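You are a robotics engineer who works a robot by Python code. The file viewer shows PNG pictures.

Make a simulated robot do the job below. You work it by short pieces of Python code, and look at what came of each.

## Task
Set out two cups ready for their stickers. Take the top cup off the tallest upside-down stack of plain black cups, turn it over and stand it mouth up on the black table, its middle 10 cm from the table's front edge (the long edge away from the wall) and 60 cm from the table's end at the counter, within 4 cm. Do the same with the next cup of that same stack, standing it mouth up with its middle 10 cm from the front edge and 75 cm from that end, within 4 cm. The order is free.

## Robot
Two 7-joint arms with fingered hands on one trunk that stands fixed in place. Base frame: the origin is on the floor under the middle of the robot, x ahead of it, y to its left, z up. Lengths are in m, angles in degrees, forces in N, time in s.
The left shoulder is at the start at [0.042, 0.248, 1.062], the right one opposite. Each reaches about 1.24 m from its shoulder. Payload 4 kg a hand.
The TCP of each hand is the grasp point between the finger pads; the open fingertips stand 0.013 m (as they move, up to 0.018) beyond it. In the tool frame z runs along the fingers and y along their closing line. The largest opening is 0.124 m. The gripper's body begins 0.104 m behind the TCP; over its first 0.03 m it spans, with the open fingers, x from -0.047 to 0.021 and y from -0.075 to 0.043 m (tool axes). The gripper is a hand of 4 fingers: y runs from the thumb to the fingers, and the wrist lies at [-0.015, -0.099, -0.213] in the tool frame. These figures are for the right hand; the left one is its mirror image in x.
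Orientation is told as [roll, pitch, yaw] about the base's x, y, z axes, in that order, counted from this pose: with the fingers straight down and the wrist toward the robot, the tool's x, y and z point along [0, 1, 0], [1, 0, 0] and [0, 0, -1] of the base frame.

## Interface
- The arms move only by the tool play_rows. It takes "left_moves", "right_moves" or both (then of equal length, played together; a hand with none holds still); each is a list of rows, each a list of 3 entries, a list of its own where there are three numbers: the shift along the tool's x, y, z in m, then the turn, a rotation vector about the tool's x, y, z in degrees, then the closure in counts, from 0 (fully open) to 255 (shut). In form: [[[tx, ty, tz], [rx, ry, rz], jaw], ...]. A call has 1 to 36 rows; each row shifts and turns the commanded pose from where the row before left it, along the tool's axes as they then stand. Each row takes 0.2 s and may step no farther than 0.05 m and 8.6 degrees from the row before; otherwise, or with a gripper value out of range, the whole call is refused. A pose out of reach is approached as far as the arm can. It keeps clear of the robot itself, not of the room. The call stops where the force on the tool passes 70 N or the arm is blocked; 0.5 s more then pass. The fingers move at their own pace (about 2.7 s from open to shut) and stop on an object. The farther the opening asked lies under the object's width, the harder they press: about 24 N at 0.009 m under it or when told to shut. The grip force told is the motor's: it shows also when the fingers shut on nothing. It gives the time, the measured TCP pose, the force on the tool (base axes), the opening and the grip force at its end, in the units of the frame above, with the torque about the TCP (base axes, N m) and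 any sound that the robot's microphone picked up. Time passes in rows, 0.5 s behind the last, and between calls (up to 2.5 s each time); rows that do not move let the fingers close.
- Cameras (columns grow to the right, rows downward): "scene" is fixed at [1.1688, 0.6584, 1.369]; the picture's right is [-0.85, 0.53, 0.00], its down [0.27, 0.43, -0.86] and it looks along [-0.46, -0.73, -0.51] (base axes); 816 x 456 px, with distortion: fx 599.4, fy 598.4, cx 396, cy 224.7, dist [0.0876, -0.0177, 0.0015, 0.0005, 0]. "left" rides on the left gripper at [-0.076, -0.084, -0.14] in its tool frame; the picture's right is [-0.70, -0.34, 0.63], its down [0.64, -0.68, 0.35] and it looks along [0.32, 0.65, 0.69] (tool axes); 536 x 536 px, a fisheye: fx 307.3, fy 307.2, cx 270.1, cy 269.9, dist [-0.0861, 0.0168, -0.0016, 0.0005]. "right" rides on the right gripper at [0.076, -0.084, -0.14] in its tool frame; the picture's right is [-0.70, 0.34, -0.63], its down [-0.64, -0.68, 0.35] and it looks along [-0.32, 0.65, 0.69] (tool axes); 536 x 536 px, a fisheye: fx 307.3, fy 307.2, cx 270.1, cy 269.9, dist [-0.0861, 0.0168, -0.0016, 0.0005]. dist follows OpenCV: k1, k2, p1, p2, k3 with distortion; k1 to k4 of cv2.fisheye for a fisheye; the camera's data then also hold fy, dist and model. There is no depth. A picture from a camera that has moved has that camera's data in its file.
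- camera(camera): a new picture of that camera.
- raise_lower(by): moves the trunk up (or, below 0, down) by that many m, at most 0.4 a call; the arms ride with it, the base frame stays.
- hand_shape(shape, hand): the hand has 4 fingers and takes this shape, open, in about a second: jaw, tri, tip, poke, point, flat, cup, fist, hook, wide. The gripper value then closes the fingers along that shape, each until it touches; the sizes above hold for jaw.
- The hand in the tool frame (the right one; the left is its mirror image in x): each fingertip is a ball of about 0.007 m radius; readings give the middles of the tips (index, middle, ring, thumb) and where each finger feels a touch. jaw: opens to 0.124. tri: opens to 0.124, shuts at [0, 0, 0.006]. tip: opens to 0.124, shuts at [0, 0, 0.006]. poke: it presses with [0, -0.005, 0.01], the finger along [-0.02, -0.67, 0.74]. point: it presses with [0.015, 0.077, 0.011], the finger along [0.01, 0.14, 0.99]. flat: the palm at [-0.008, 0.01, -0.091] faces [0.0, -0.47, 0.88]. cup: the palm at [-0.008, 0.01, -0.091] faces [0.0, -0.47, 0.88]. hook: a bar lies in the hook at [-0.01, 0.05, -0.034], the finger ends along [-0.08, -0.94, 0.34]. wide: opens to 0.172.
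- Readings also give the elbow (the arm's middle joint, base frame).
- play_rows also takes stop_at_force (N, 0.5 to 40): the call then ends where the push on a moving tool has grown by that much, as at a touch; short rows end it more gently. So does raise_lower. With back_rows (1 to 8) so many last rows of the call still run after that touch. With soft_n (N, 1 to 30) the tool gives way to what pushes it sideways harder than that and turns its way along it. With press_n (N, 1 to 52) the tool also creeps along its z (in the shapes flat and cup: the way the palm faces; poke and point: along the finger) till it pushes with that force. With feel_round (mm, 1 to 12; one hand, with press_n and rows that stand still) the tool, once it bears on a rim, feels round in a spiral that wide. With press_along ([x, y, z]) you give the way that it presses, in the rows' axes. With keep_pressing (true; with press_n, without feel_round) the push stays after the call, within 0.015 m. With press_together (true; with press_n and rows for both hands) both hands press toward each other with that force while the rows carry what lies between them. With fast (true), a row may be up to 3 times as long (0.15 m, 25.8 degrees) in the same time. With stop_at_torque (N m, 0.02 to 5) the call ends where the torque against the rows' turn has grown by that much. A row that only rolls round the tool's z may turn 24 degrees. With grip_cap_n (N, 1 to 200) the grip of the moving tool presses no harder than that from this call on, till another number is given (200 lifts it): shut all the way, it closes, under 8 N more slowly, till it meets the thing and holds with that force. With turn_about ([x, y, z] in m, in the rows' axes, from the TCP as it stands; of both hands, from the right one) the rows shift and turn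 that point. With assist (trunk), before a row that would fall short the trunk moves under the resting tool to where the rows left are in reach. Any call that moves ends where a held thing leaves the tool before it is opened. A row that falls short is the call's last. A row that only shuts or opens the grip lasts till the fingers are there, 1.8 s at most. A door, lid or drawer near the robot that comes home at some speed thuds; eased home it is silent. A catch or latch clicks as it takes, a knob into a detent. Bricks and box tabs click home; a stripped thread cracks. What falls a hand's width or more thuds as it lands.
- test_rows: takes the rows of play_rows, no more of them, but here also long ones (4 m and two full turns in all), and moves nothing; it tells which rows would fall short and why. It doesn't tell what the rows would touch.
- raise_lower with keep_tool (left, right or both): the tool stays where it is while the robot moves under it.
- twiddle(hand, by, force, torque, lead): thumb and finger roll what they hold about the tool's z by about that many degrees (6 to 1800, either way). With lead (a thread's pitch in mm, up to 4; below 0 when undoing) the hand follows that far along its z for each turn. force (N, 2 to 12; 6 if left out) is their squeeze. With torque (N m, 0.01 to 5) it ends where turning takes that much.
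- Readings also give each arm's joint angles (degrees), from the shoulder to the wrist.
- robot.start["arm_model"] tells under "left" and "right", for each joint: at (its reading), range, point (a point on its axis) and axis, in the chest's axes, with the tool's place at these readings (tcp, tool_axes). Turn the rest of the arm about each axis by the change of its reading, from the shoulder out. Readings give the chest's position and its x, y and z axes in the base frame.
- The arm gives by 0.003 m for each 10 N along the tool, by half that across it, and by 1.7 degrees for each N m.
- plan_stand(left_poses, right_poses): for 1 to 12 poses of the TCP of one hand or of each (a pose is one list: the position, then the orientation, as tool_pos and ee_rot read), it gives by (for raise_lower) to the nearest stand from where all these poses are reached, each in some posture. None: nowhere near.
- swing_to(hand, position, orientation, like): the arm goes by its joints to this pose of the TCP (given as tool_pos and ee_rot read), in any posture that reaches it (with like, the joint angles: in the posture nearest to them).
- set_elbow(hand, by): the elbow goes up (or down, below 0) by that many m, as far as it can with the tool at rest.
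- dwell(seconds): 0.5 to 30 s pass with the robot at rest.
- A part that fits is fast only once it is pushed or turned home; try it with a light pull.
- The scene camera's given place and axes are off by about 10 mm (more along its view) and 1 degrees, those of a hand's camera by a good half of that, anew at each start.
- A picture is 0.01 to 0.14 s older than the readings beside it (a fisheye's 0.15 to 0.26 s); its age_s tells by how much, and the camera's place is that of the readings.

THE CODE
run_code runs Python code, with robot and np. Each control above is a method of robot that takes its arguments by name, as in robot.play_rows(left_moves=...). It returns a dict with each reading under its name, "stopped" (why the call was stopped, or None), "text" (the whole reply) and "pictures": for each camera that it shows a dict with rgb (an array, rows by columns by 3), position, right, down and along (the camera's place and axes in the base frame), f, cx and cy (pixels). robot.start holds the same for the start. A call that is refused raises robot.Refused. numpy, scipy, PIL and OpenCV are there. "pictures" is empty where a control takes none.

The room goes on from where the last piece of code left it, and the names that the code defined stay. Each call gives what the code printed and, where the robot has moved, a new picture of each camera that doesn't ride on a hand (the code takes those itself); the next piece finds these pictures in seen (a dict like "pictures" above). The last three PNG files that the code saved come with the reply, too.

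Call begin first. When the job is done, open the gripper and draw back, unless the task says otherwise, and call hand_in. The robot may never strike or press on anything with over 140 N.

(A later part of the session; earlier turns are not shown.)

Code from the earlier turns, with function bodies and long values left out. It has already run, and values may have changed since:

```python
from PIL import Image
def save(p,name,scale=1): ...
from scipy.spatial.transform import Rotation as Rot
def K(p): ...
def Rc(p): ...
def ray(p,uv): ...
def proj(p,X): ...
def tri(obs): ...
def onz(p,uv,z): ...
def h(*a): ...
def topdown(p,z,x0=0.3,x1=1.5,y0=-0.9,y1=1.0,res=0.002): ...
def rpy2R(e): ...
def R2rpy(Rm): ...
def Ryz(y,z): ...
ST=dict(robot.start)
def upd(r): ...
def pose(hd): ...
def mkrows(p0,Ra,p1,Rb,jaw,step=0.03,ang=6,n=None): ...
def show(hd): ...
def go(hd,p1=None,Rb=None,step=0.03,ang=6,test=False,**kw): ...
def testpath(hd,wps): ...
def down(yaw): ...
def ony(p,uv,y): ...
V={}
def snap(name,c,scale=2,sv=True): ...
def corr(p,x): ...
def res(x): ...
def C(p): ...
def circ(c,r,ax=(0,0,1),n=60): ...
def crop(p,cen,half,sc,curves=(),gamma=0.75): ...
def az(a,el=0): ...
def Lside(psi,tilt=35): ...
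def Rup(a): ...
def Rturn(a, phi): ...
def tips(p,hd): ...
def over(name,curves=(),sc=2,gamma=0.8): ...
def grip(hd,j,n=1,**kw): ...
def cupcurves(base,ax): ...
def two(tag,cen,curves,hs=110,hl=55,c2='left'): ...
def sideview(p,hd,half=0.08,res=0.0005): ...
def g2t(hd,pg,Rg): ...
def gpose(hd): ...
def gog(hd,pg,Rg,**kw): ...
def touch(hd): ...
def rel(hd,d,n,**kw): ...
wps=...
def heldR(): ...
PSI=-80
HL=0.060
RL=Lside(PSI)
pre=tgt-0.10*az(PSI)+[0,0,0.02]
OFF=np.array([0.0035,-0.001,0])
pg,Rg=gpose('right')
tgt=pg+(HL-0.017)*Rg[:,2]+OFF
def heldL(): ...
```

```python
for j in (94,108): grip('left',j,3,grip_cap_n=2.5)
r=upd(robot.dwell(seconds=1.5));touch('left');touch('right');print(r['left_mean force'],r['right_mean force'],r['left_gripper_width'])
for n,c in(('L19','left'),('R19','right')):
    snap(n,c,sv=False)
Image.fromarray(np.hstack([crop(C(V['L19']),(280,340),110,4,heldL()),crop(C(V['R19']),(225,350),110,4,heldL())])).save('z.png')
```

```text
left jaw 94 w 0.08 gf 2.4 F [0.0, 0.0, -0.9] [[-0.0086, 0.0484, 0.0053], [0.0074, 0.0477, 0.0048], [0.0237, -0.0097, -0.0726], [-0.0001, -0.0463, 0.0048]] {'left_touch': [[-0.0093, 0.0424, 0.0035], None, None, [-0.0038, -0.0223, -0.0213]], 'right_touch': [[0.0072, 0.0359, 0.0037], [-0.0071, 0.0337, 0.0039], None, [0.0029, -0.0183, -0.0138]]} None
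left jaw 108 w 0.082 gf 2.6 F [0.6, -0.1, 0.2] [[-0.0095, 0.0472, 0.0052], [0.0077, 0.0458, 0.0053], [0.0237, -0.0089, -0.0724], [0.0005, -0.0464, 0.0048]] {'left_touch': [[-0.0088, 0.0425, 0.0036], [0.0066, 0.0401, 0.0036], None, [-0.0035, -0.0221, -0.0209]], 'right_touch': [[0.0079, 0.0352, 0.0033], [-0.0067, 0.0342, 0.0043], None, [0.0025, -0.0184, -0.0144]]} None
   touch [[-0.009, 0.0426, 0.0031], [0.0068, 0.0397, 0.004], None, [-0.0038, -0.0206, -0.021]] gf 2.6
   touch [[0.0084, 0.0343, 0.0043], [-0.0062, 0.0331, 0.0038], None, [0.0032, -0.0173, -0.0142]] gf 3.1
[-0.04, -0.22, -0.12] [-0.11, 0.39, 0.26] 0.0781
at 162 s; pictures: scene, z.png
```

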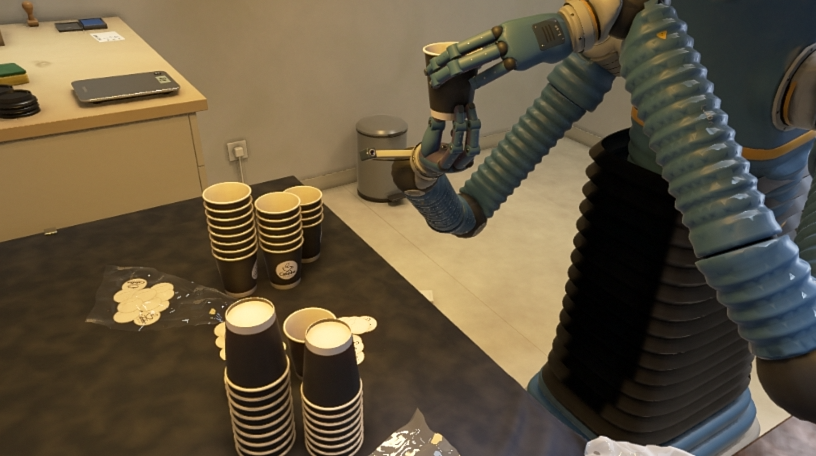

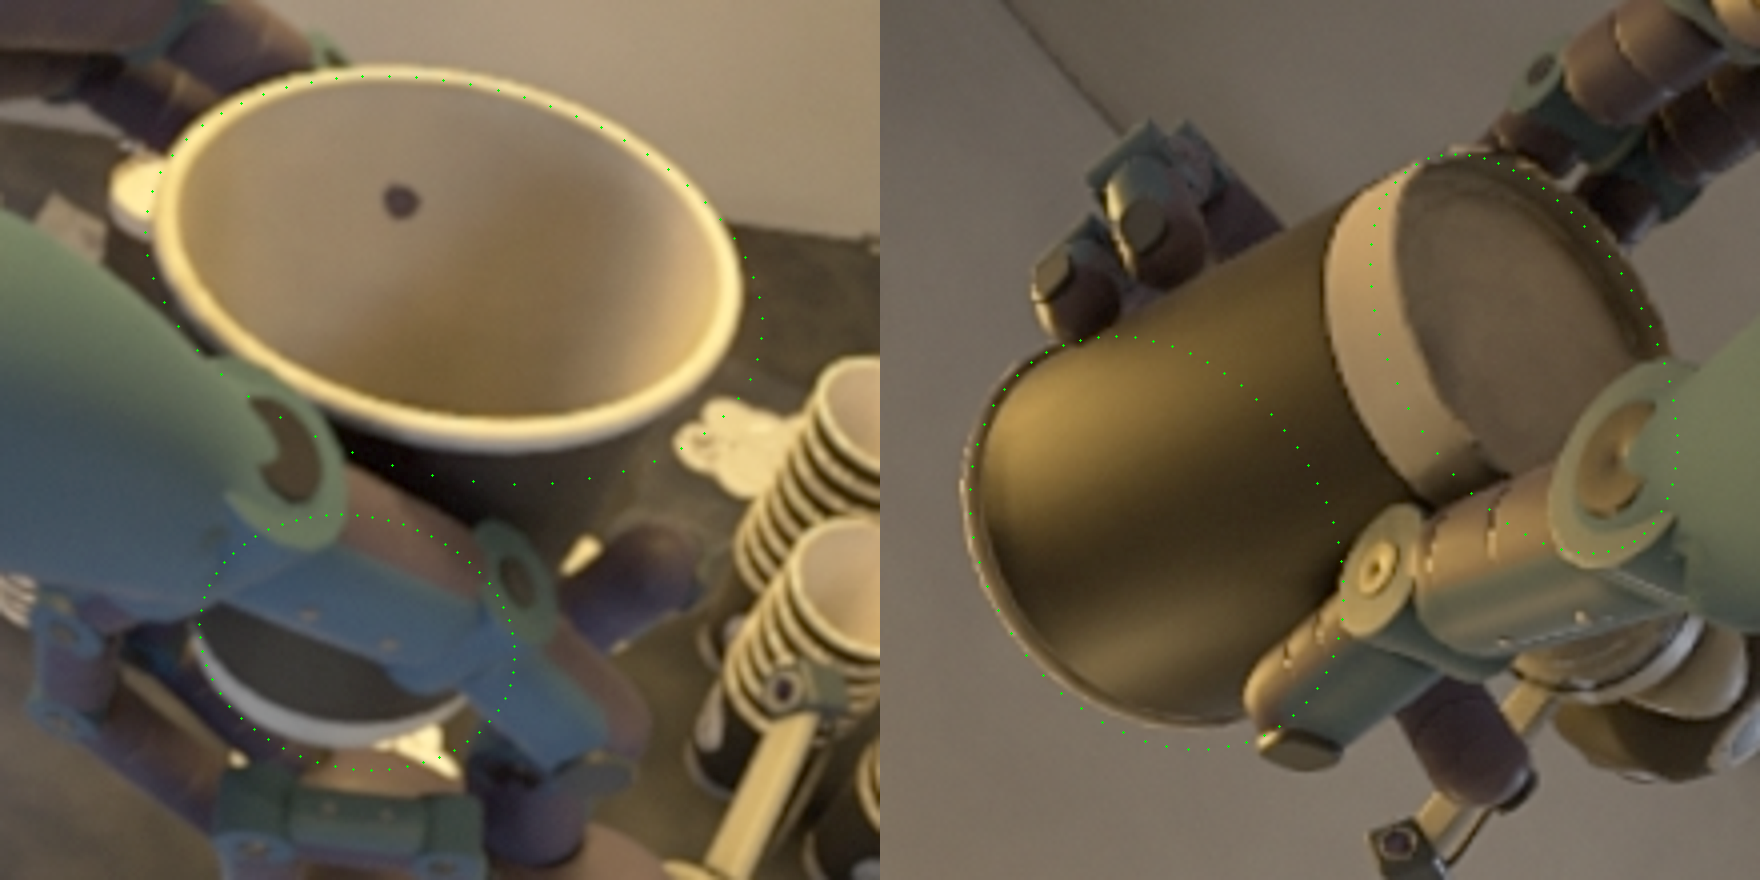

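```python
grip('right',100,3);grip('right',80,2);grip('right',45,3)
r=upd(robot.dwell(seconds=1.5));touch('left')
snap('L20','left',sv=False);snap('S20','scene',sv=False)
p=C(V['S20'])
Image.fromarray(np.hstack([crop(C(V['L20']),(280,340),110,4,heldL()),crop(p,proj(p,gpose('left')[0]),55,8,heldL())])).save('z.png')
```

```text
right jaw 100 w 0.0788 gf 0.0 F [1.2, 0.2, -0.4] [[0.0083, 0.0445, 0.0055], [-0.0086, 0.045, 0.0056], [-0.0236, -0.0111, -0.0674], [0.0001, -0.0452, 0.0052]] {'left_touch': [[-0.0085, 0.0421, 0.0028], [0.0077, 0.0396, 0.003], None, [-0.0043, -0.0211, -0.0195]]} None
right jaw 80 w 0.0861 gf 0.1 F [0.6, 0.2, 0.2] [[0.0091, 0.0497, 0.0042], [-0.0071, 0.0501, 0.0051], [-0.0236, -0.0111, -0.0674], [-0.0003, -0.0508, 0.0033]] {'left_touch': [[-0.0094, 0.0418, 0.0026], [0.0073, 0.04, 0.004], None, [-0.0044, -0.0225, -0.0195]]} None
right jaw 45 w 0.105 gf 0.0 F [-0.2, 0.2, -0.5] [[0.0095, 0.0583, 0.0046], [-0.0083, 0.0578, 0.0051], [-0.0236, -0.0111, -0.0674], [0.0003, -0.0587, 0.0038]] {'left_touch': [[-0.009, 0.043, 0.0028], [0.0067, 0.0404, 0.0039], None, [-0.0042, -0.0211, -0.0186]]} None
   touch [[-0.0082, 0.0424, 0.0028], [0.0074, 0.0405, 0.0033], None, [-0.0039, -0.0222, -0.0183]] gf 2.2
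at 168 s; pictures: scene, z.png
```

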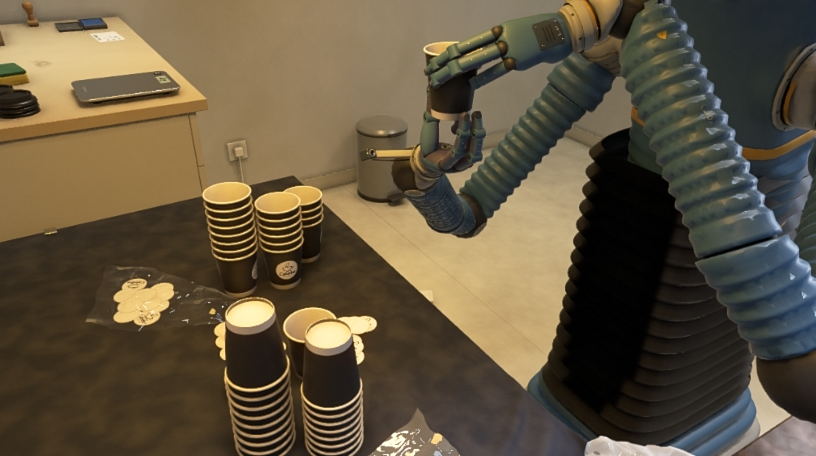

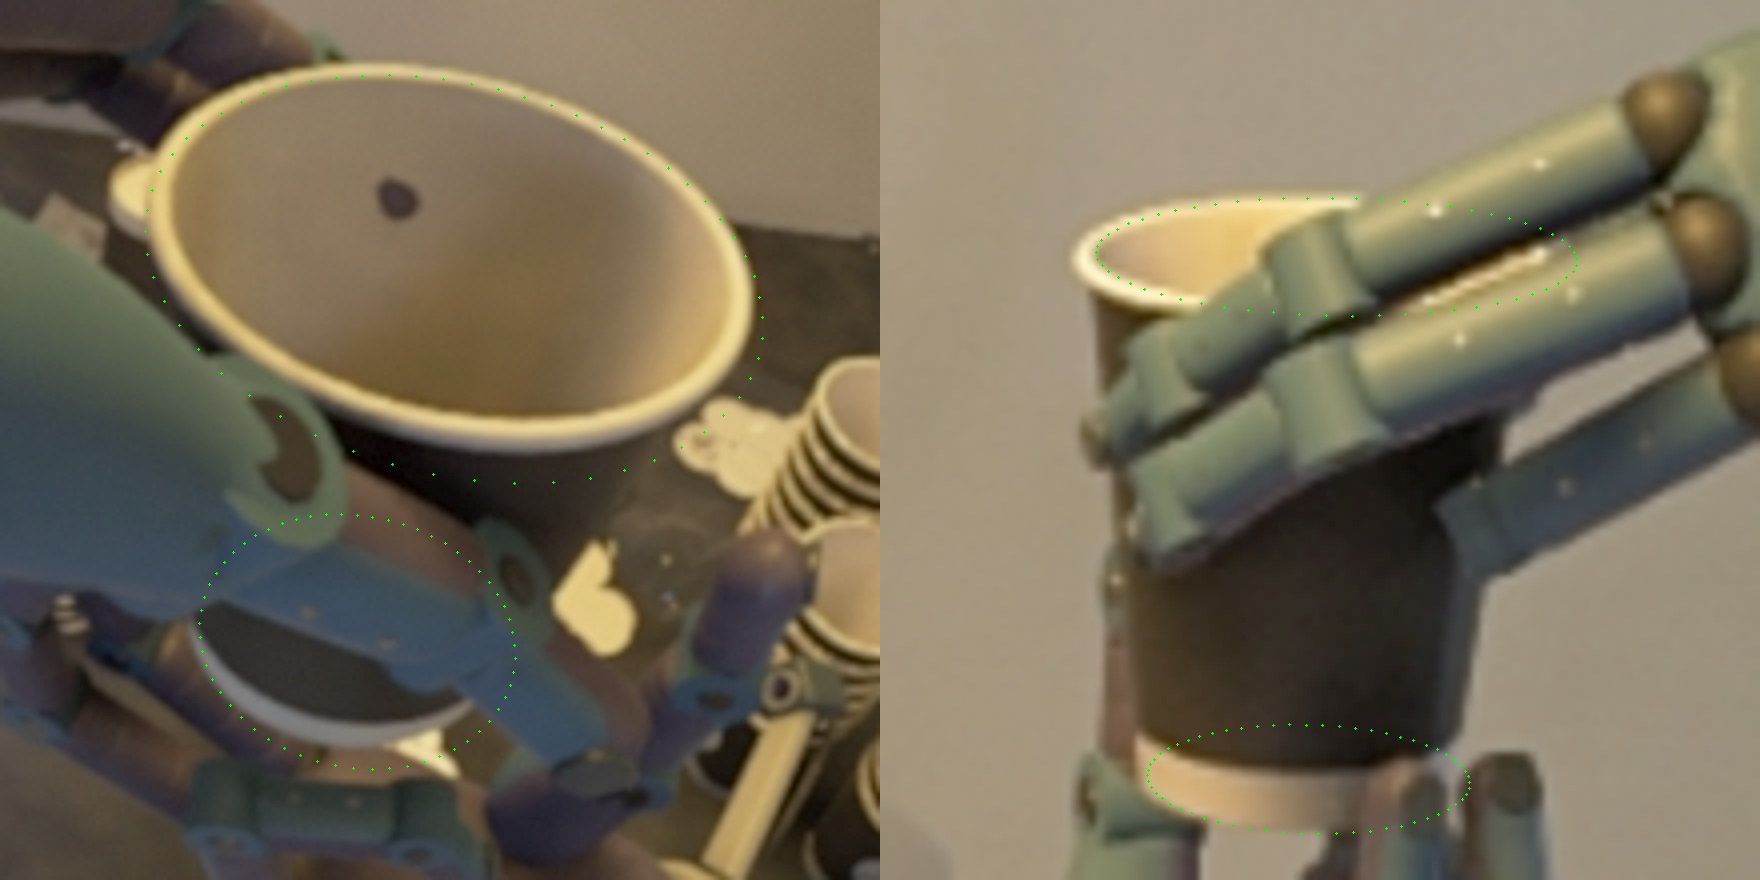

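```python
rel('left',[0,0,0.05],8)
gog('left',[0.70,0.20,1.17],RL,step=0.015);touch('left')
for w in [wps[3],wps[2],wps[1]]:
    gog('right',*w)
gog('right',[0.66,-0.30,1.12],Rturn(45,0))
T1=np.array([0.738,-0.094]);T2=np.array([0.748,0.062])
testpath('left',[g2t('left',[0.73,0.0,0.95],RL),g2t('left',[*T1,0.85],RL),g2t('left',[*T1,0.755],RL)])
gog('left',[0.73,0.02,0.98],RL,step=0.015);touch('left')
```

```text
left pos [0.6692, -0.0049, 1.1898] rot [-55.5, -8.3, 21.8] F [0.2, 0.5, 0.6] w 0.0776 gf 2.6 
   q [79.3, 24.5, -35.2, 126.7, 38.2, -96.6, 102.4] elb [0.5061, 0.4434, 0.9293] stopped None
   touch [[-0.0083, 0.0426, 0.0031], [0.0069, 0.0396, 0.0039], None, [-0.0038, -0.0221, -0.0185]] gf 2.6
left pos [0.6948, 0.1985, 1.1653] rot [-55.6, -8.3, 22.3] F [-0.2, 0.0, -1.4] w 0.0776 gf 2.3 
   q [66.8, 43.0, -19.1, 126.2, 52.6, -84.2, 89.5] elb [0.3878, 0.5928, 0.8881] stopped None
   grip centre [0.6985 0.204  1.1687]
   touch [[-0.0085, 0.0413, 0.0026], [0.0066, 0.0402, 0.0042], None, [-0.0039, -0.0204, -0.0207]] gf 2.3
right pos [0.644, -0.0068, 1.1439] rot [134.1, 10.9, 64.6] F [0.0, 0.4, 0.1] w 0.105 gf 0.1 
   q [48.7, 13.3, -19.4, 103.8, 130.2, -60.2, 77.3] elb [0.3954, -0.3558, 0.6951] stopped None
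   grip centre [ 0.65   -0.0016  1.1393]
right pos [0.6386, -0.025, 1.1306] rot [90.2, -0.2, 49.9] F [0.9, 0.5, 0.1] w 0.105 gf 0.0 
   q [59.2, 19.0, -19.3, 101.0, 117.3, -75.9, 51.1] elb [0.4481, -0.4058, 0.773] stopped None
   grip centre [ 0.6472 -0.0218  1.1306]
right pos [0.6749, -0.0448, 1.0952] rot [46.0, -10.5, 49.7] F [-0.4, 0.3, 0.4] w 0.105 gf 0.1 
   q [69.5, 24.9, -25.1, 101.4, 99.5, -85.3, 26.2] elb [0.4756, -0.4545, 0.8545] stopped None
   grip centre [ 0.6821 -0.0413  1.0997]
right pos [0.6549, -0.3, 1.1152] rot [-0.1, -14.8, 45.0] F [-0.6, 0.4, -0.5] w 0.1049 gf 0.1 
   q [69.3, 50.4, -17.5, 116.6, 85.1, -89.9, 6.4] elb [0.3547, -0.6416, 0.9243] stopped None
   grip centre [ 0.6596 -0.2953  1.1216]
every row is in reach
left fingertips at the last pose, as now bent (base frame): [[0.779, -0.092, 0.763], [0.777, -0.083, 0.749], [0.695, -0.037, 0.77], [0.693, -0.121, 0.742]]
left pos [0.7207, 0.0391, 1.0076] rot [-55.9, -9.1, 22.1] F [-0.6, 0.3, 0.1] w 0.0778 gf 2.6 
   q [59.4, 33.9, -37.4, 127.9, 28.2, -76.6, 98.8] elb [0.4011, 0.5205, 0.7994] stopped stopped in row 18 (left hand): the arm was blocked (forearm on something outside); the commanded pose is now the measured one
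   grip centre [0.7244 0.0446 1.011 ]
   touch [[-0.0095, 0.0418, 0.0036], [0.0073, 0.0394, 0.0037], None, [-0.0042, -0.0216, -0.0189]] gf 2.6
at 187 s; hardest press of base, trunk or arm so far: 57 N; pictures: scene
```

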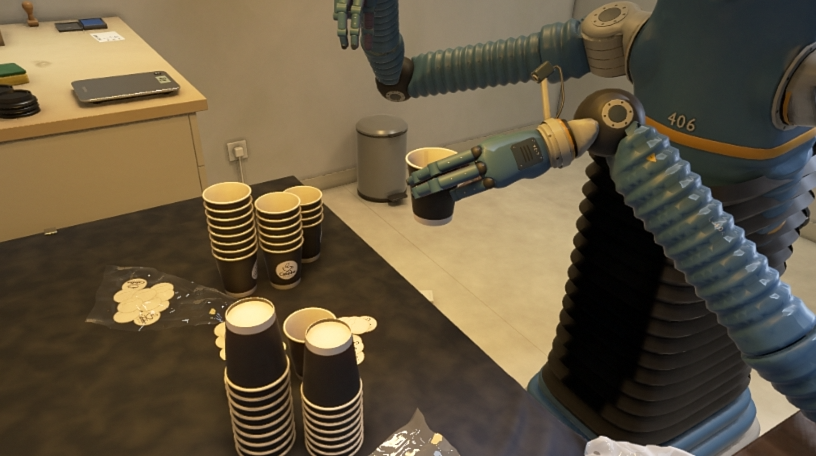

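```python
rel('left',[0,0,0.03],4)
r=upd(robot.set_elbow(hand='left',by=0.22));show('left');touch('left');print(r['text'])
snap('L21','left');snap('S21','scene')
```

```text
left pos [0.722, 0.0427, 1.037] rot [-55.9, -9.0, 22.1] F [0.5, -0.1, -0.3] w 0.0778 gf 2.5 
   q [62.0, 33.2, -36.1, 127.5, 30.6, -78.9, 98.3] elb [0.4162, 0.5163, 0.8151] stopped None
   touch [[-0.01, 0.0424, 0.0026], [0.0068, 0.0402, 0.0042], None, [-0.0039, -0.0209, -0.02]] gf 2.5
left pos [0.7224, 0.0428, 1.0363] rot [-55.9, -9.0, 22.1] F [-0.2, -0.2, 0.3] w 0.0778 gf 2.2 
   q [92.9, 49.9, -74.4, 127.4, 33.8, -62.1, 125.5] elb [0.4043, 0.6225, 1.0385] stopped None
   touch [[-0.0092, 0.0424, 0.0028], [0.0072, 0.0409, 0.0041], None, [-0.0045, -0.021, -0.0197]] gf 2.2
time: 191.6
left_tool_pos: [0.7224, 0.0428, 1.0363]
left_ee_rot: [-55.9, -9.0, 22.1]
left_ft_force: [-0.2, -0.2, 0.3]
left_ft_torque: [0.0, 0.0, -0.02]
left_gripper_width: 0.0778
left_gripper_force: 2.2
left_shape: tri
left_fingertips: [[-0.0095, 0.0472, 0.0052], [0.0077, 0.0458, 0.0053], [0.0237, -0.0089, -0.0724], [0.0003, -0.0461, 0.0051]]
left_touch: [[-0.0092, 0.0424, 0.0028], [0.0072, 0.0409, 0.0041], -, [-0.0045, -0.021, -0.0197]]
left_joint angles: [92.9, 49.9, -74.4, 127.4, 33.8, -62.1, 125.5]
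left_elbow: [0.4043, 0.6225, 1.0385]
right_tool_pos: [0.6546, -0.3008, 1.1157]
right_ee_rot: [0.0, -14.8, 45.0]
right_ft_force: [0.2, -0.4, 0.1]
right_ft_torque: [0.01, 0.02, -0.01]
right_gripper_width: 0.1049
right_gripper_force: 0.1
right_shape: tri
right_fingertips: [[0.0095, 0.0583, 0.0046], [-0.0083, 0.0578, 0.0051], [-0.0236, -0.0111, -0.0674], [0.0003, -0.0587, 0.0038]]
right_joint angles: [69.0, 50.5, -17.5, 116.5, 85.0, -89.7, 6.3]
right_elbow: [0.3522, -0.6418, 0.9242]
trunk travel left (down, up): [-0.225, 0.253]
chest position: [0.0069, -0.0006, 1.0687]
chest axes: [[0.9878, 0.0002, -0.1555], [-0.0001, 1.0, 0.0007], [0.1555, -0.0007, 0.9878]]
hardest press of base, trunk or arm so far: 57 N
stops so far: 1
at 192 s; hardest press of base, trunk or arm so far: 57 N; pictures: scene, L21.png, S21.png
```

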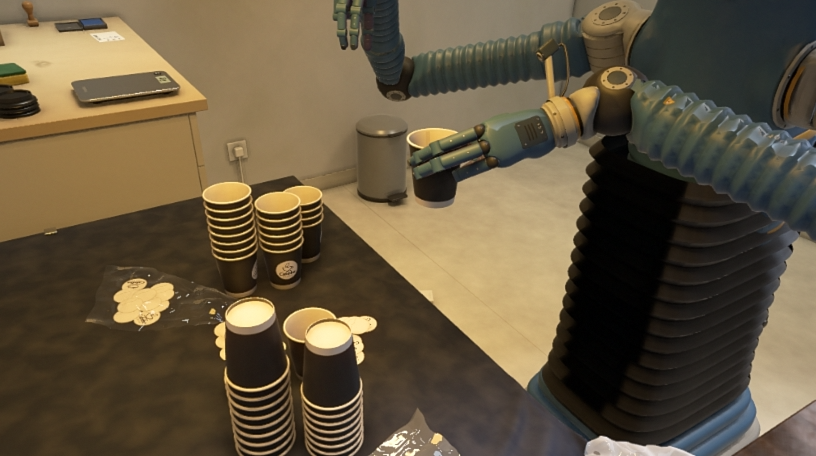

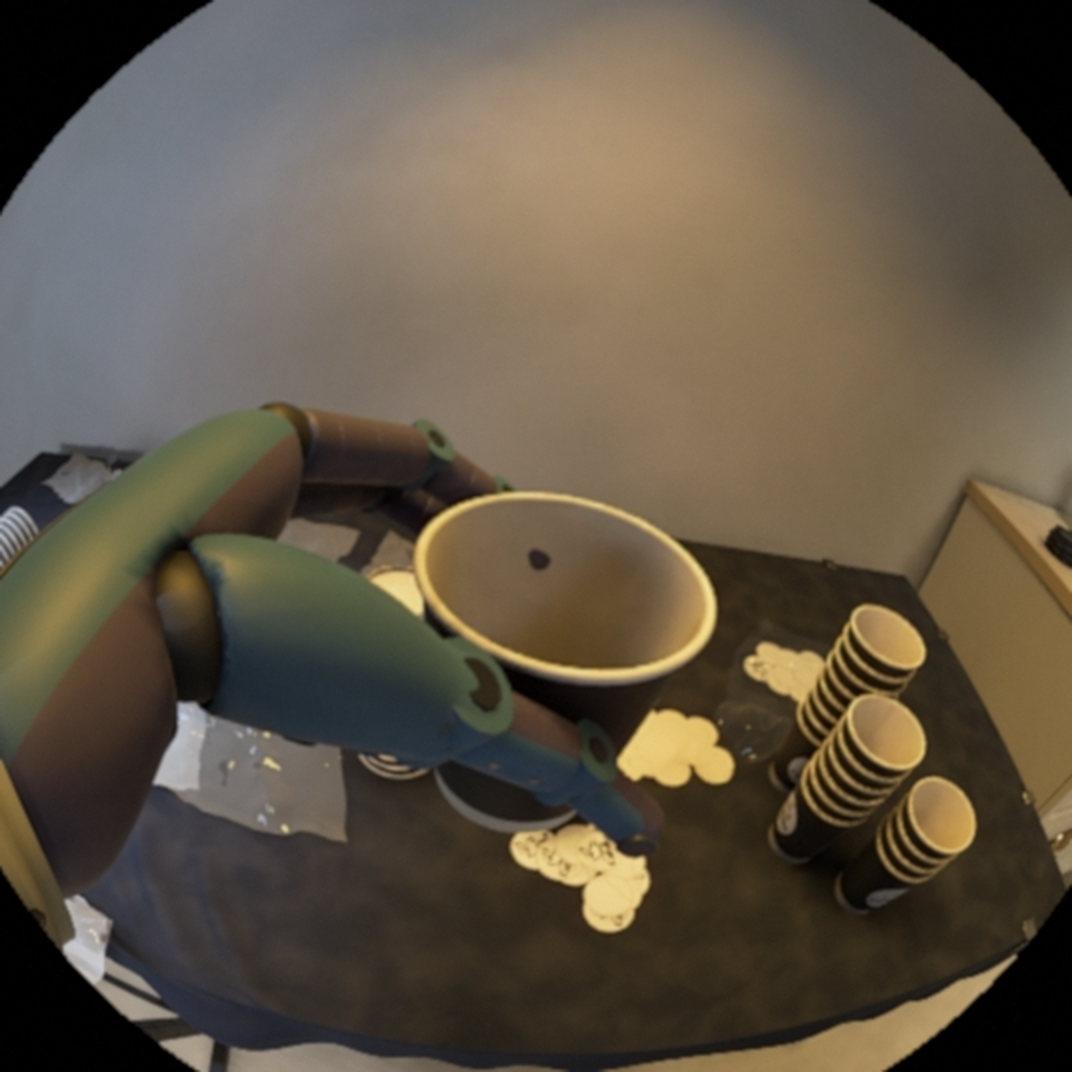

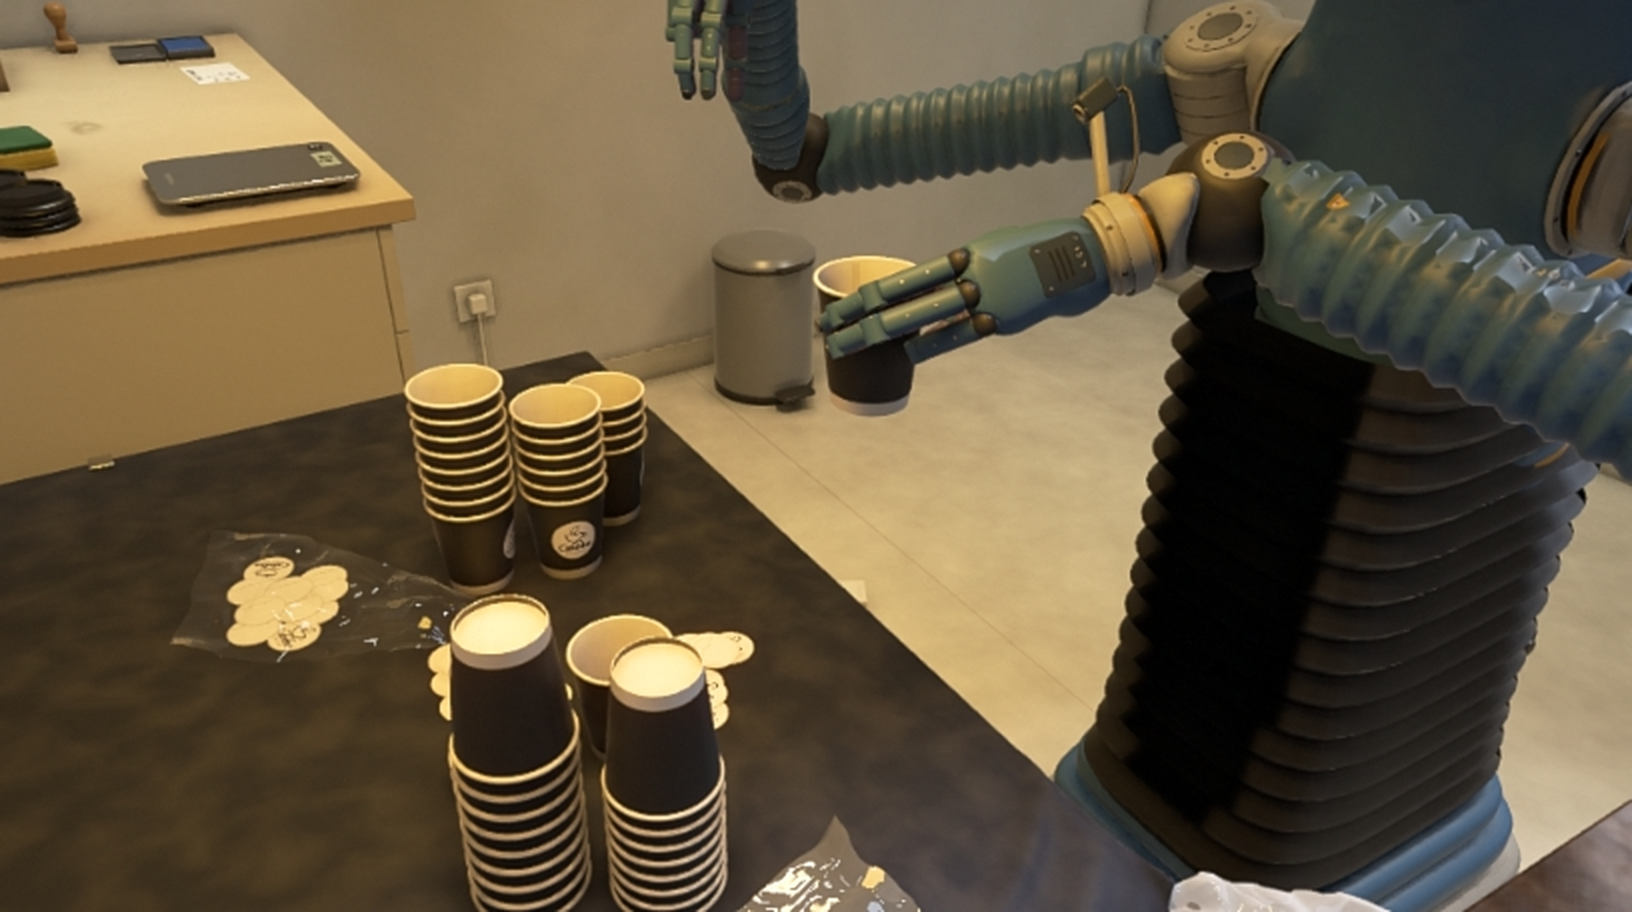

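```python
def gleft(pg,Rg,leg=0.05,zmin=0.95,**kw):
    p0,Ra=gpose('left');pg=np.array(pg,float)
    rv=Rot.from_matrix(Ra.T@Rg).as_rotvec()
    n=max(1,int(np.ceil(np.linalg.norm(pg-p0)/leg)),int(np.ceil(np.degrees(np.linalg.norm(rv))/12)))
    for i in range(1,n+1):
        if ST['left_elbow'][2]<zmin:
            upd(robot.set_elbow(hand='left',by=0.10));print('  elbow raised',ST['left_elbow'])
            if ST['left_elbow'][2]<0.89: print('ELBOW LOW');return False
        r=gog('left',p0+(pg-p0)*i/n,Ra@Rot.from_rotvec(rv*i/n).as_matrix(),**kw)
        if r['stopped']: return False
    return True
ok=gleft([*T1,0.93],RL,step=0.012)
if ok: ok=gleft([*T1,0.82],RL,step=0.012)
touch('left');upd(robot.dwell(seconds=0.5))
snap('L22','left',sv=False);snap('S22','scene',sv=False);snap('R22','right',sv=False)
p=C(V['S22']);q=C(V['R22'])
Image.fromarray(np.hstack([crop(C(V['L22']),(280,340),110,4,heldL()),crop(p,proj(p,gpose('left')[0]),55,8,heldL())])).save('z.png')
print(np.round(proj(p,gpose('left')[0])),np.round(proj(q,gpose('left')[0])))
over('R22',heldL())
```

```text
left pos [0.7238, 0.0069, 1.0099] rot [-55.9, -9.0, 22.1] F [-0.3, 0.2, 0.4] w 0.0778 gf 2.5 
   q [91.0, 45.8, -75.7, 126.7, 29.1, -64.2, 128.0] elb [0.4283, 0.5944, 1.0207] stopped None
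   grip centre [0.7275 0.0124 1.0133]
left pos [0.7296, -0.0302, 0.9832] rot [-56.2, -8.6, 22.1] F [0.4, -0.4, 0.0] w 0.0778 gf 2.6 
   q [88.8, 41.3, -76.9, 124.9, 24.9, -65.7, 130.0] elb [0.4498, 0.5639, 1.0011] stopped None
   grip centre [ 0.7333 -0.0246  0.9866]
left pos [0.7307, -0.0642, 0.9537] rot [-55.7, -8.4, 22.0] F [-0.4, 0.0, 0.7] w 0.0778 gf 2.7 
   q [87.5, 37.4, -78.6, 123.2, 21.7, -67.3, 131.6] elb [0.4711, 0.5369, 0.9847] stopped None
   grip centre [ 0.7345 -0.0587  0.9571]
left pos [0.7338, -0.0985, 0.9252] rot [-55.8, -8.6, 22.1] F [0.6, 0.1, 0.5] w 0.0778 gf 2.1 
   q [85.6, 33.4, -80.4, 121.0, 17.3, -68.1, 133.5] elb [0.4841, 0.5045, 0.9614] stopped None
   grip centre [ 0.7375 -0.093   0.9286]
left pos [0.7345, -0.0984, 0.8908] rot [-55.8, -8.6, 22.1] F [-0.2, 1.0, -1.0] w 0.0778 gf 2.4 
   q [82.8, 33.5, -81.5, 120.5, 13.6, -67.0, 134.3] elb [0.4798, 0.504, 0.9412] stopped None
   grip centre [ 0.7382 -0.0929  0.8942]
  elbow raised [0.4923, 0.5044, 1.0441]
left pos [0.7327, -0.0992, 0.852] rot [-56.0, -8.1, 22.1] F [-0.3, -0.5, -0.2] w 0.0778 gf 2.3 
   q [94.1, 33.4, -98.7, 119.6, 10.1, -63.1, 149.9] elb [0.4938, 0.5037, 1.0199] stopped None
   grip centre [ 0.7365 -0.0936  0.8553]
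left pos [0.7324, -0.0984, 0.8166] rot [-55.7, -8.7, 22.0] F [-0.1, 1.1, 0.0] w 0.0778 gf 2.5 
   q [91.9, 33.0, -100.4, 118.5, 6.3, -62.5, 151.1] elb [0.4942, 0.5022, 0.9992] stopped None
   grip centre [ 0.7362 -0.0929  0.82  ]
   touch [[-0.009, 0.0413, 0.0033], [0.0071, 0.0402, 0.0038], None, [-0.0049, -0.0208, -0.0199]] gf 2.5
[380. 251.] [118. 282.]
at 202 s; hardest press of base, trunk or arm so far: 57 N; pictures: scene, z.png, R22.png
```

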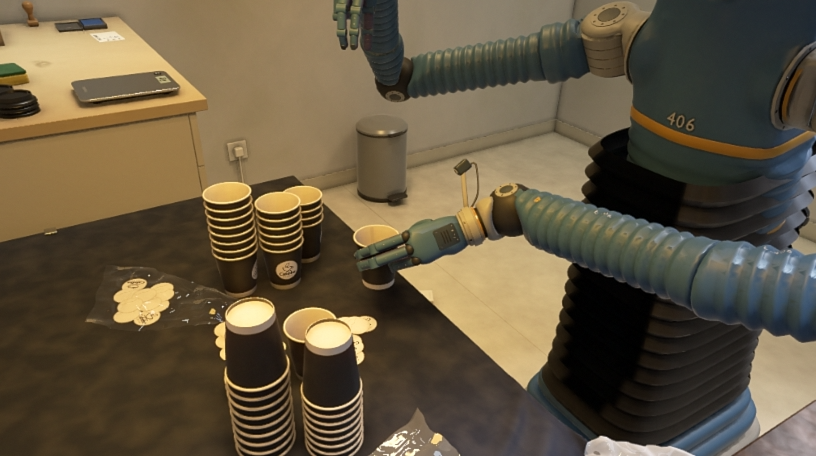

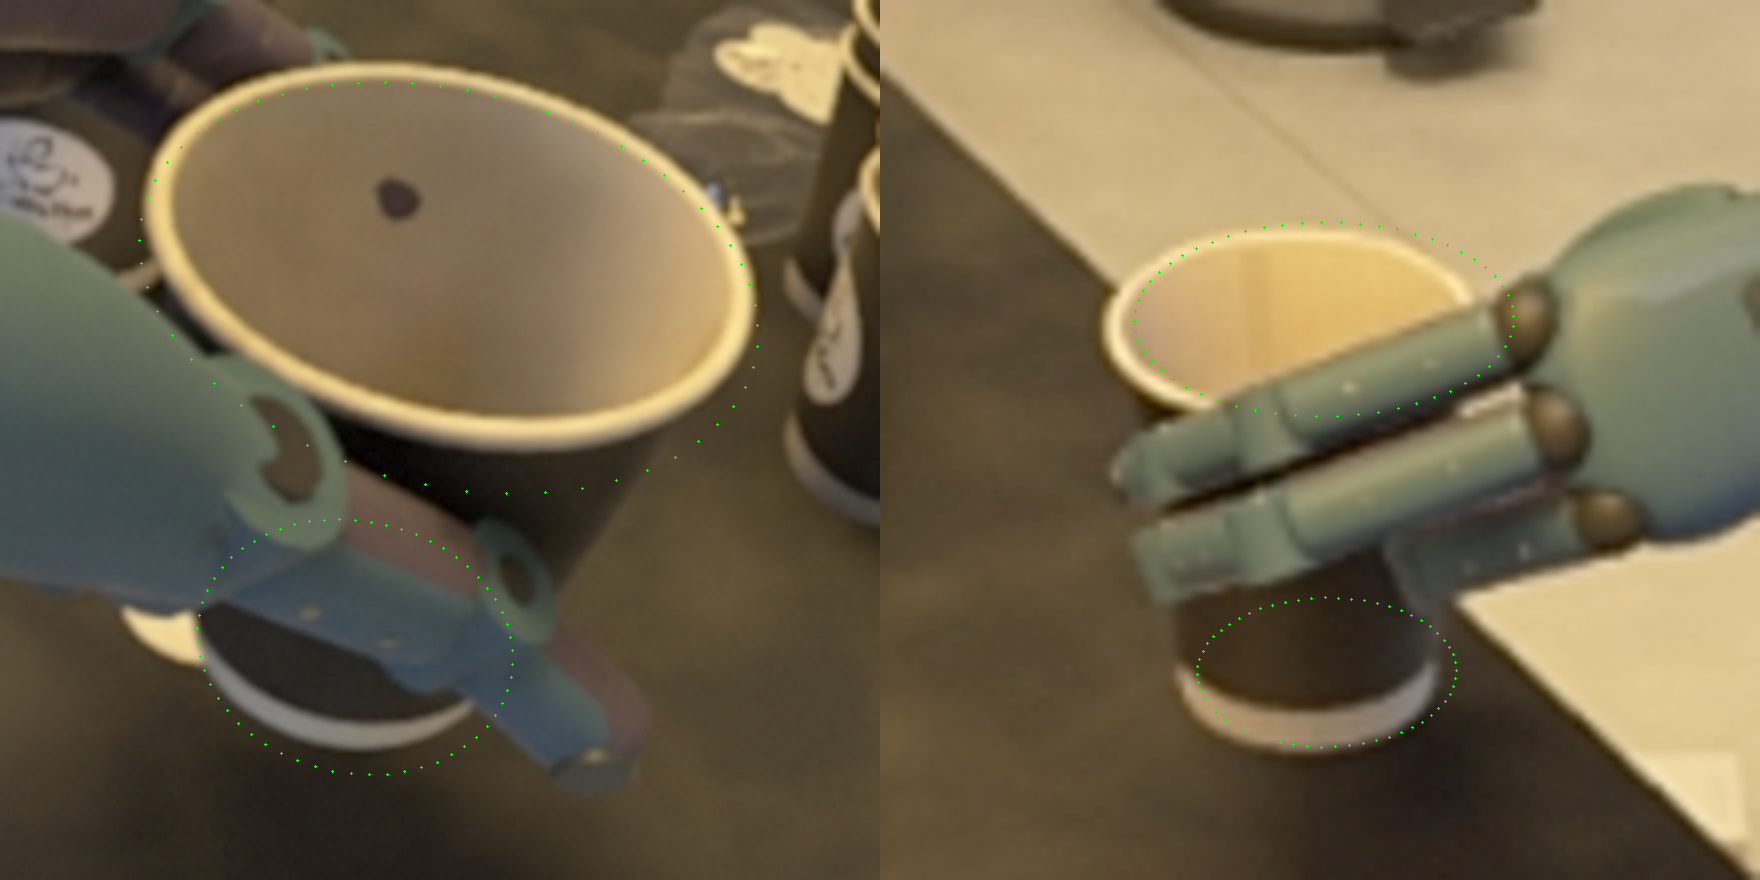

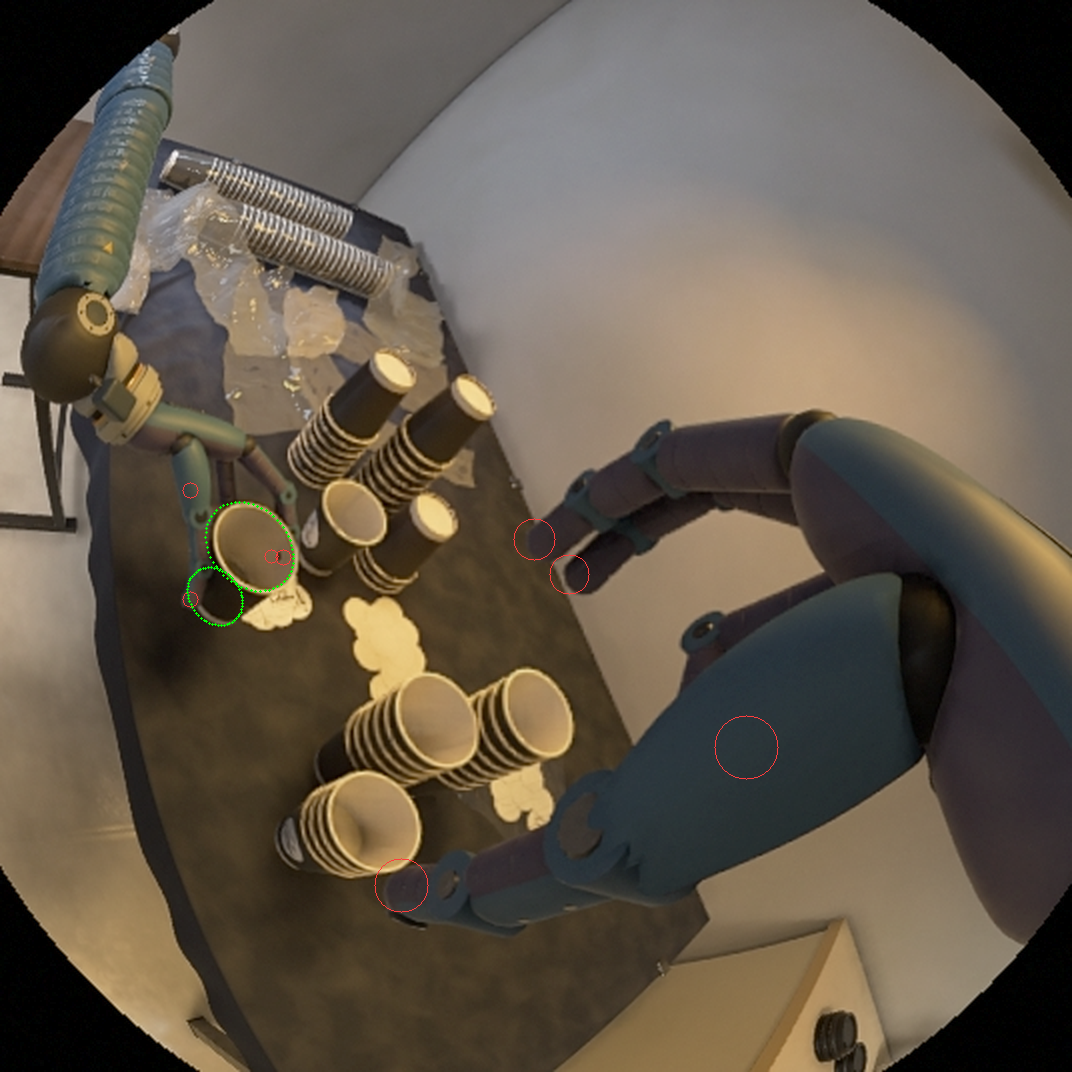

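```python
ok=gleft([0.734,-0.096,0.772],RL,step=0.008)
r=upd(robot.dwell(seconds=1.5));f0=np.array(r['left_mean force']);print(f0,gpose('left')[0])
def setdown():
    for i in range(10):
        r=rel('left',[0,0,-0.002],2,stop_at_force=2.5)
        stp=r['stopped']
        r=upd(robot.dwell(seconds=1.5));df=np.array(r['left_mean force'])-f0
        print('>>',i,df,gpose('left')[0])
        if stp or df[2]>0.6 or gpose('left')[0][2]<0.755: break
if ok: setdown()
def lookL(tag):
    snap('L'+tag,'left',sv=False);snap('S'+tag,'scene',sv=False)
    p=C(V['S'+tag]);g=gpose('left')[0];cv=[circ([g[0]+0.004,g[1],0.70],0.0285)]
    Image.fromarray(np.hstack([crop(C(V['L'+tag]),(280,340),110,4,cv),crop(p,proj(p,g),55,8,cv)])).save('z.png')
lookL('23')
```

```text
left pos [0.7336, -0.1034, 0.7683] rot [-55.8, -8.1, 22.5] F [-0.2, -0.6, -0.5] w 0.0778 gf 2.3 
   q [84.7, 32.3, -97.8, 116.2, 1.5, -62.3, 149.8] elb [0.486, 0.4951, 0.9427] stopped None
   grip centre [ 0.7373 -0.0978  0.7716]
[0.01 0.04 0.01] [ 0.7373 -0.0976  0.7717]
left pos [0.7327, -0.1037, 0.767] rot [-55.8, -8.1, 22.5] F [-0.7, 0.2, -0.3] w 0.0778 gf 3.1 
   q [84.5, 32.2, -97.8, 116.1, 1.3, -62.3, 149.8] elb [0.4854, 0.4944, 0.9448] stopped None
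   touch [[-0.0097, 0.0421, 0.0031], [0.0066, 0.0404, 0.004], None, [-0.004, -0.021, -0.0195]] gf 3.1
>> 0 [ 0.11 -0.16 -0.05] [ 0.7365 -0.0981  0.7705]
left pos [0.7334, -0.1038, 0.7642] rot [-55.8, -8.1, 22.5] F [-0.1, 0.7, 0.5] w 0.0778 gf 3.2 
   q [84.2, 32.2, -97.7, 116.0, 1.1, -62.2, 149.8] elb [0.4842, 0.4911, 0.9384] stopped None
   touch [[-0.0088, 0.0426, 0.0029], [0.0073, 0.0405, 0.0047], None, [-0.0043, -0.0211, -0.0198]] gf 3.2
>> 1 [ 0.17 -0.05 -0.12] [ 0.7371 -0.0982  0.7676]
left pos [0.7328, -0.104, 0.7616] rot [-55.8, -8.1, 22.5] F [1.0, 0.0, -0.2] w 0.0778 gf 2.4 
   q [84.4, 32.1, -98.2, 115.8, 0.8, -62.1, 150.3] elb [0.4838, 0.4946, 0.9461] stopped None
   touch [[-0.0086, 0.0421, 0.0028], [0.0069, 0.0401, 0.0041], None, [-0.0036, -0.0207, -0.0204]] gf 2.4
>> 2 [0.07 0.07 0.11] [ 0.7365 -0.0983  0.7651]
left pos [0.7326, -0.1041, 0.7591] rot [-55.8, -8.2, 22.5] F [-0.2, -0.2, -0.2] w 0.0778 gf 2.3 
   q [84.1, 32.1, -98.2, 115.8, 0.5, -62.1, 150.3] elb [0.4854, 0.4936, 0.9414] stopped None
   touch [[-0.0093, 0.0417, 0.0027], [0.0069, 0.0408, 0.0042], None, [-0.0038, -0.0212, -0.0202]] gf 2.3
>> 3 [-0.08 -0.01 -0.29] [ 0.7363 -0.0985  0.7624]
left pos [0.7313, -0.1053, 0.7587] rot [-55.8, -8.1, 22.5] F [0.6, -0.8, 0.1] w 0.0778 gf 2.8 
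   q [84.0, 32.1, -98.2, 115.7, 0.5, -62.1, 150.3] elb [0.4851, 0.495, 0.9381] stopped None
   touch [[-0.009, 0.0429, 0.0029], [0.0075, 0.0402, 0.0035], None, [-0.0038, -0.0212, -0.0209]] gf 2.8
>> 4 [-0.09  0.01 -0.27] [ 0.735  -0.0997  0.762 ]
left pos [0.7324, -0.1037, 0.7564] rot [-55.8, -8.2, 22.5] F [0.4, -0.2, 1.5] w 0.0777 gf 2.5 
   q [83.8, 32.2, -98.2, 115.7, 0.2, -62.1, 150.3] elb [0.4848, 0.4963, 0.9361] stopped None
   touch [[-0.0088, 0.0424, 0.0029], None, None, [-0.004, -0.0207, -0.0202]] gf 2.5
>> 5 [0.2  0.08 0.64] [ 0.736  -0.0983  0.7597]
at 219 s; hardest press of base, trunk or arm so far: 57 N; pictures: scene, z.png
```

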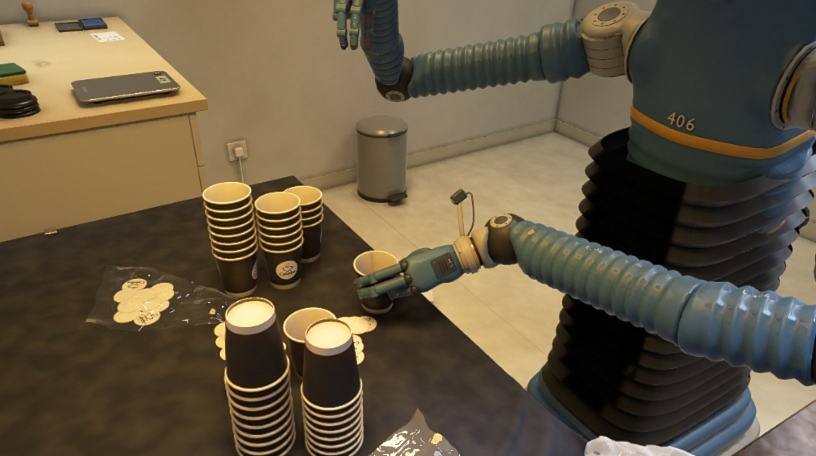

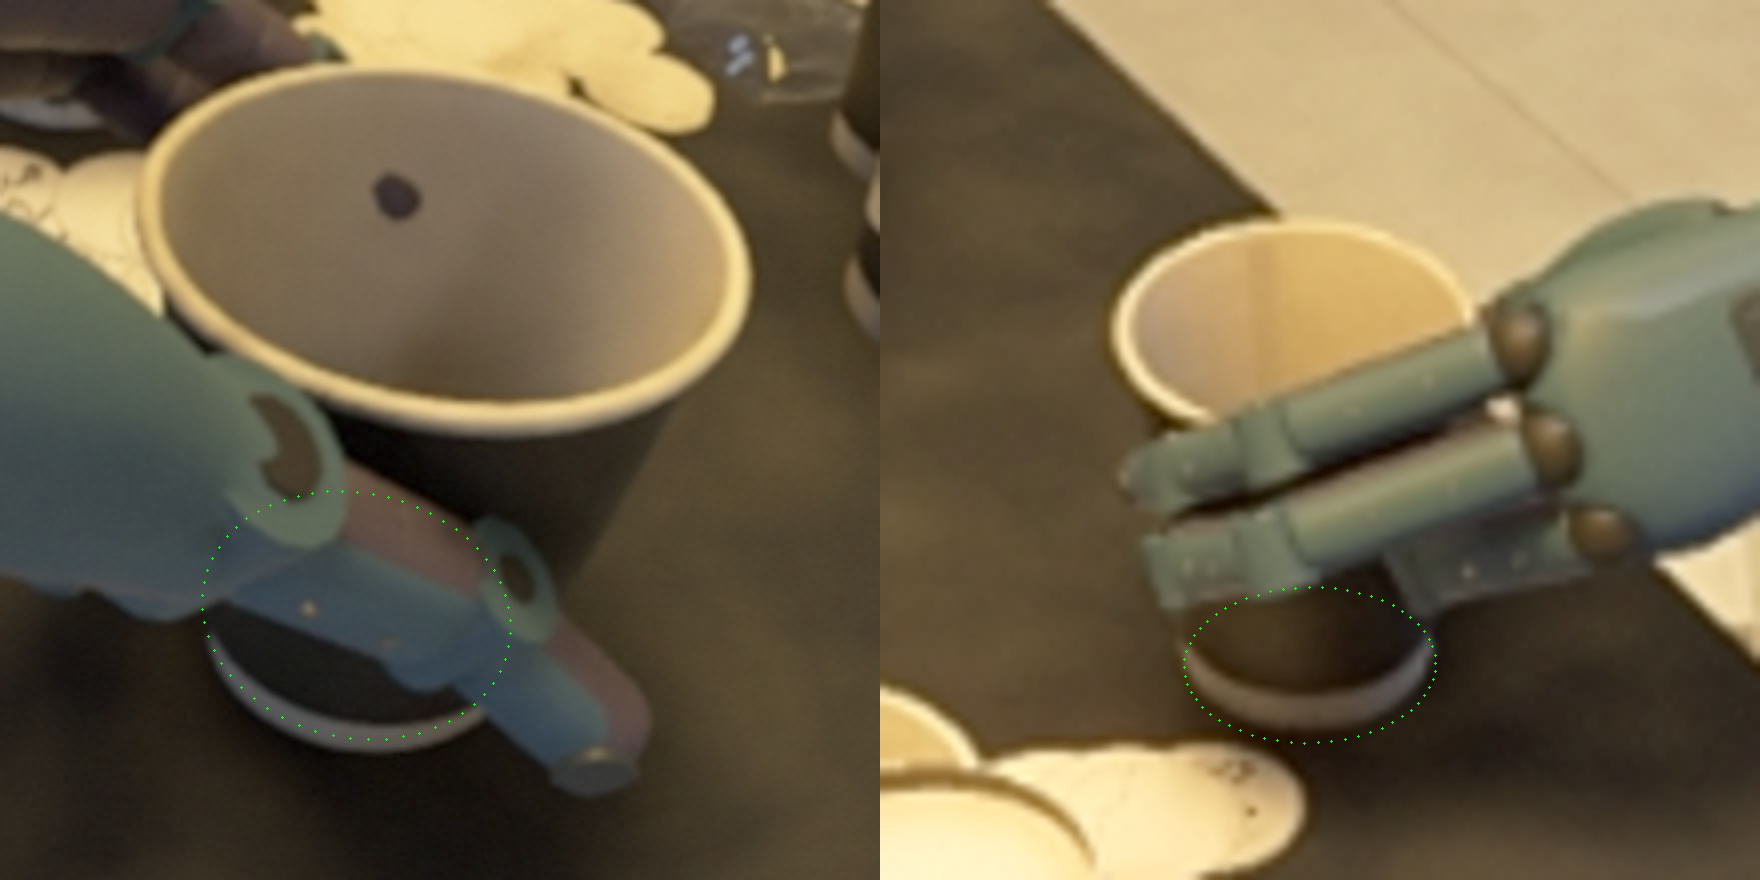

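```python
for j in (88,80,70,50,15): grip('left',j,3)
upd(robot.dwell(seconds=0.5));lookL('24')
g=gpose('left')[0]
gleft(g-0.03*az(PSI)+[0,0,0.02],RL,step=0.008)
gleft(g-0.09*az(PSI)+[0,0,0.10],RL,step=0.015)
upd(robot.dwell(seconds=0.5))
cv=cupcurves([0.738,-0.099,0.70],[0,0,1])
for n,c in(('L25','left'),('R25','right')):
    snap(n,c,sv=False);over(n,cv)
```

```text
left jaw 88 w 0.083 gf 2.6 F [-0.4, 1.2, -0.4] [[-0.0088, 0.0483, 0.0055], [0.0081, 0.0471, 0.0051], [0.0242, -0.0095, -0.0686], [0.0003, -0.0471, 0.0041]] {'left_touch': [[-0.0101, 0.0444, 0.0], None, None, None]} None
left jaw 80 w 0.0844 gf 0.1 F [0.1, -0.3, 1.1] [[-0.0096, 0.0485, 0.0051], [0.0079, 0.0488, 0.0051], [0.0244, -0.0105, -0.0668], [-0.0003, -0.0502, 0.0043]] {} None
left jaw 70 w 0.0905 gf 0.1 F [0.3, -0.1, 0.8] [[-0.0084, 0.0513, 0.0049], [0.0081, 0.0524, 0.0046], [0.0244, -0.0105, -0.0668], [-0.0002, -0.0533, 0.0065]] {} None
left jaw 50 w 0.1006 gf 0.1 F [0.9, 0.3, -0.3] [[-0.0088, 0.0568, 0.005], [0.0092, 0.0575, 0.0055], [0.0244, -0.0105, -0.0668], [0.0001, -0.0578, 0.004]] {} None
left jaw 15 w 0.1149 gf 0.1 F [-0.4, -0.4, 0.8] [[-0.0087, 0.0656, 0.0054], [0.0091, 0.0651, 0.004], [0.0244, -0.0105, -0.0668], [-0.0002, -0.0647, 0.0027]] {} None
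  elbow raised [0.5126, 0.47, 1.0334]
left pos [0.7282, -0.075, 0.7766] rot [-56.1, -8.4, 22.0] F [0.2, 0.7, 0.6] w 0.1149 gf 0.0 
   q [92.5, 34.7, -106.0, 118.7, 1.1, -60.5, 156.8] elb [0.4882, 0.5158, 1.0021] stopped None
   grip centre [ 0.732  -0.0695  0.78  ]
left pos [0.7246, -0.0565, 0.8026] rot [-56.1, -8.4, 22.0] F [-0.1, -0.1, -0.7] w 0.1149 gf 0.1 
   q [89.8, 38.1, -100.3, 121.0, 3.6, -60.3, 151.1] elb [0.4656, 0.5416, 0.9889] stopped None
   grip centre [ 0.7284 -0.051   0.806 ]
left pos [0.7202, -0.0352, 0.8273] rot [-55.7, -8.7, 22.0] F [-1.2, 0.5, 0.0] w 0.1149 gf 0.1 
   q [91.5, 41.0, -99.2, 123.3, 6.3, -59.8, 148.8] elb [0.4539, 0.5616, 1.0024] stopped None
   grip centre [ 0.724  -0.0297  0.8307]
left pos [0.715, -0.0143, 0.8578] rot [-56.0, -8.3, 22.0] F [-0.3, -0.2, 0.1] w 0.1149 gf 0.1 
   q [94.0, 43.9, -98.4, 125.7, 9.9, -59.0, 147.5] elb [0.4405, 0.5823, 1.0232] stopped None
   grip centre [ 0.7188 -0.0088  0.8612]
at 231 s; hardest press of base, trunk or arm so far: 57 N; pictures: scene, z.png, L25.png, R25.png
```

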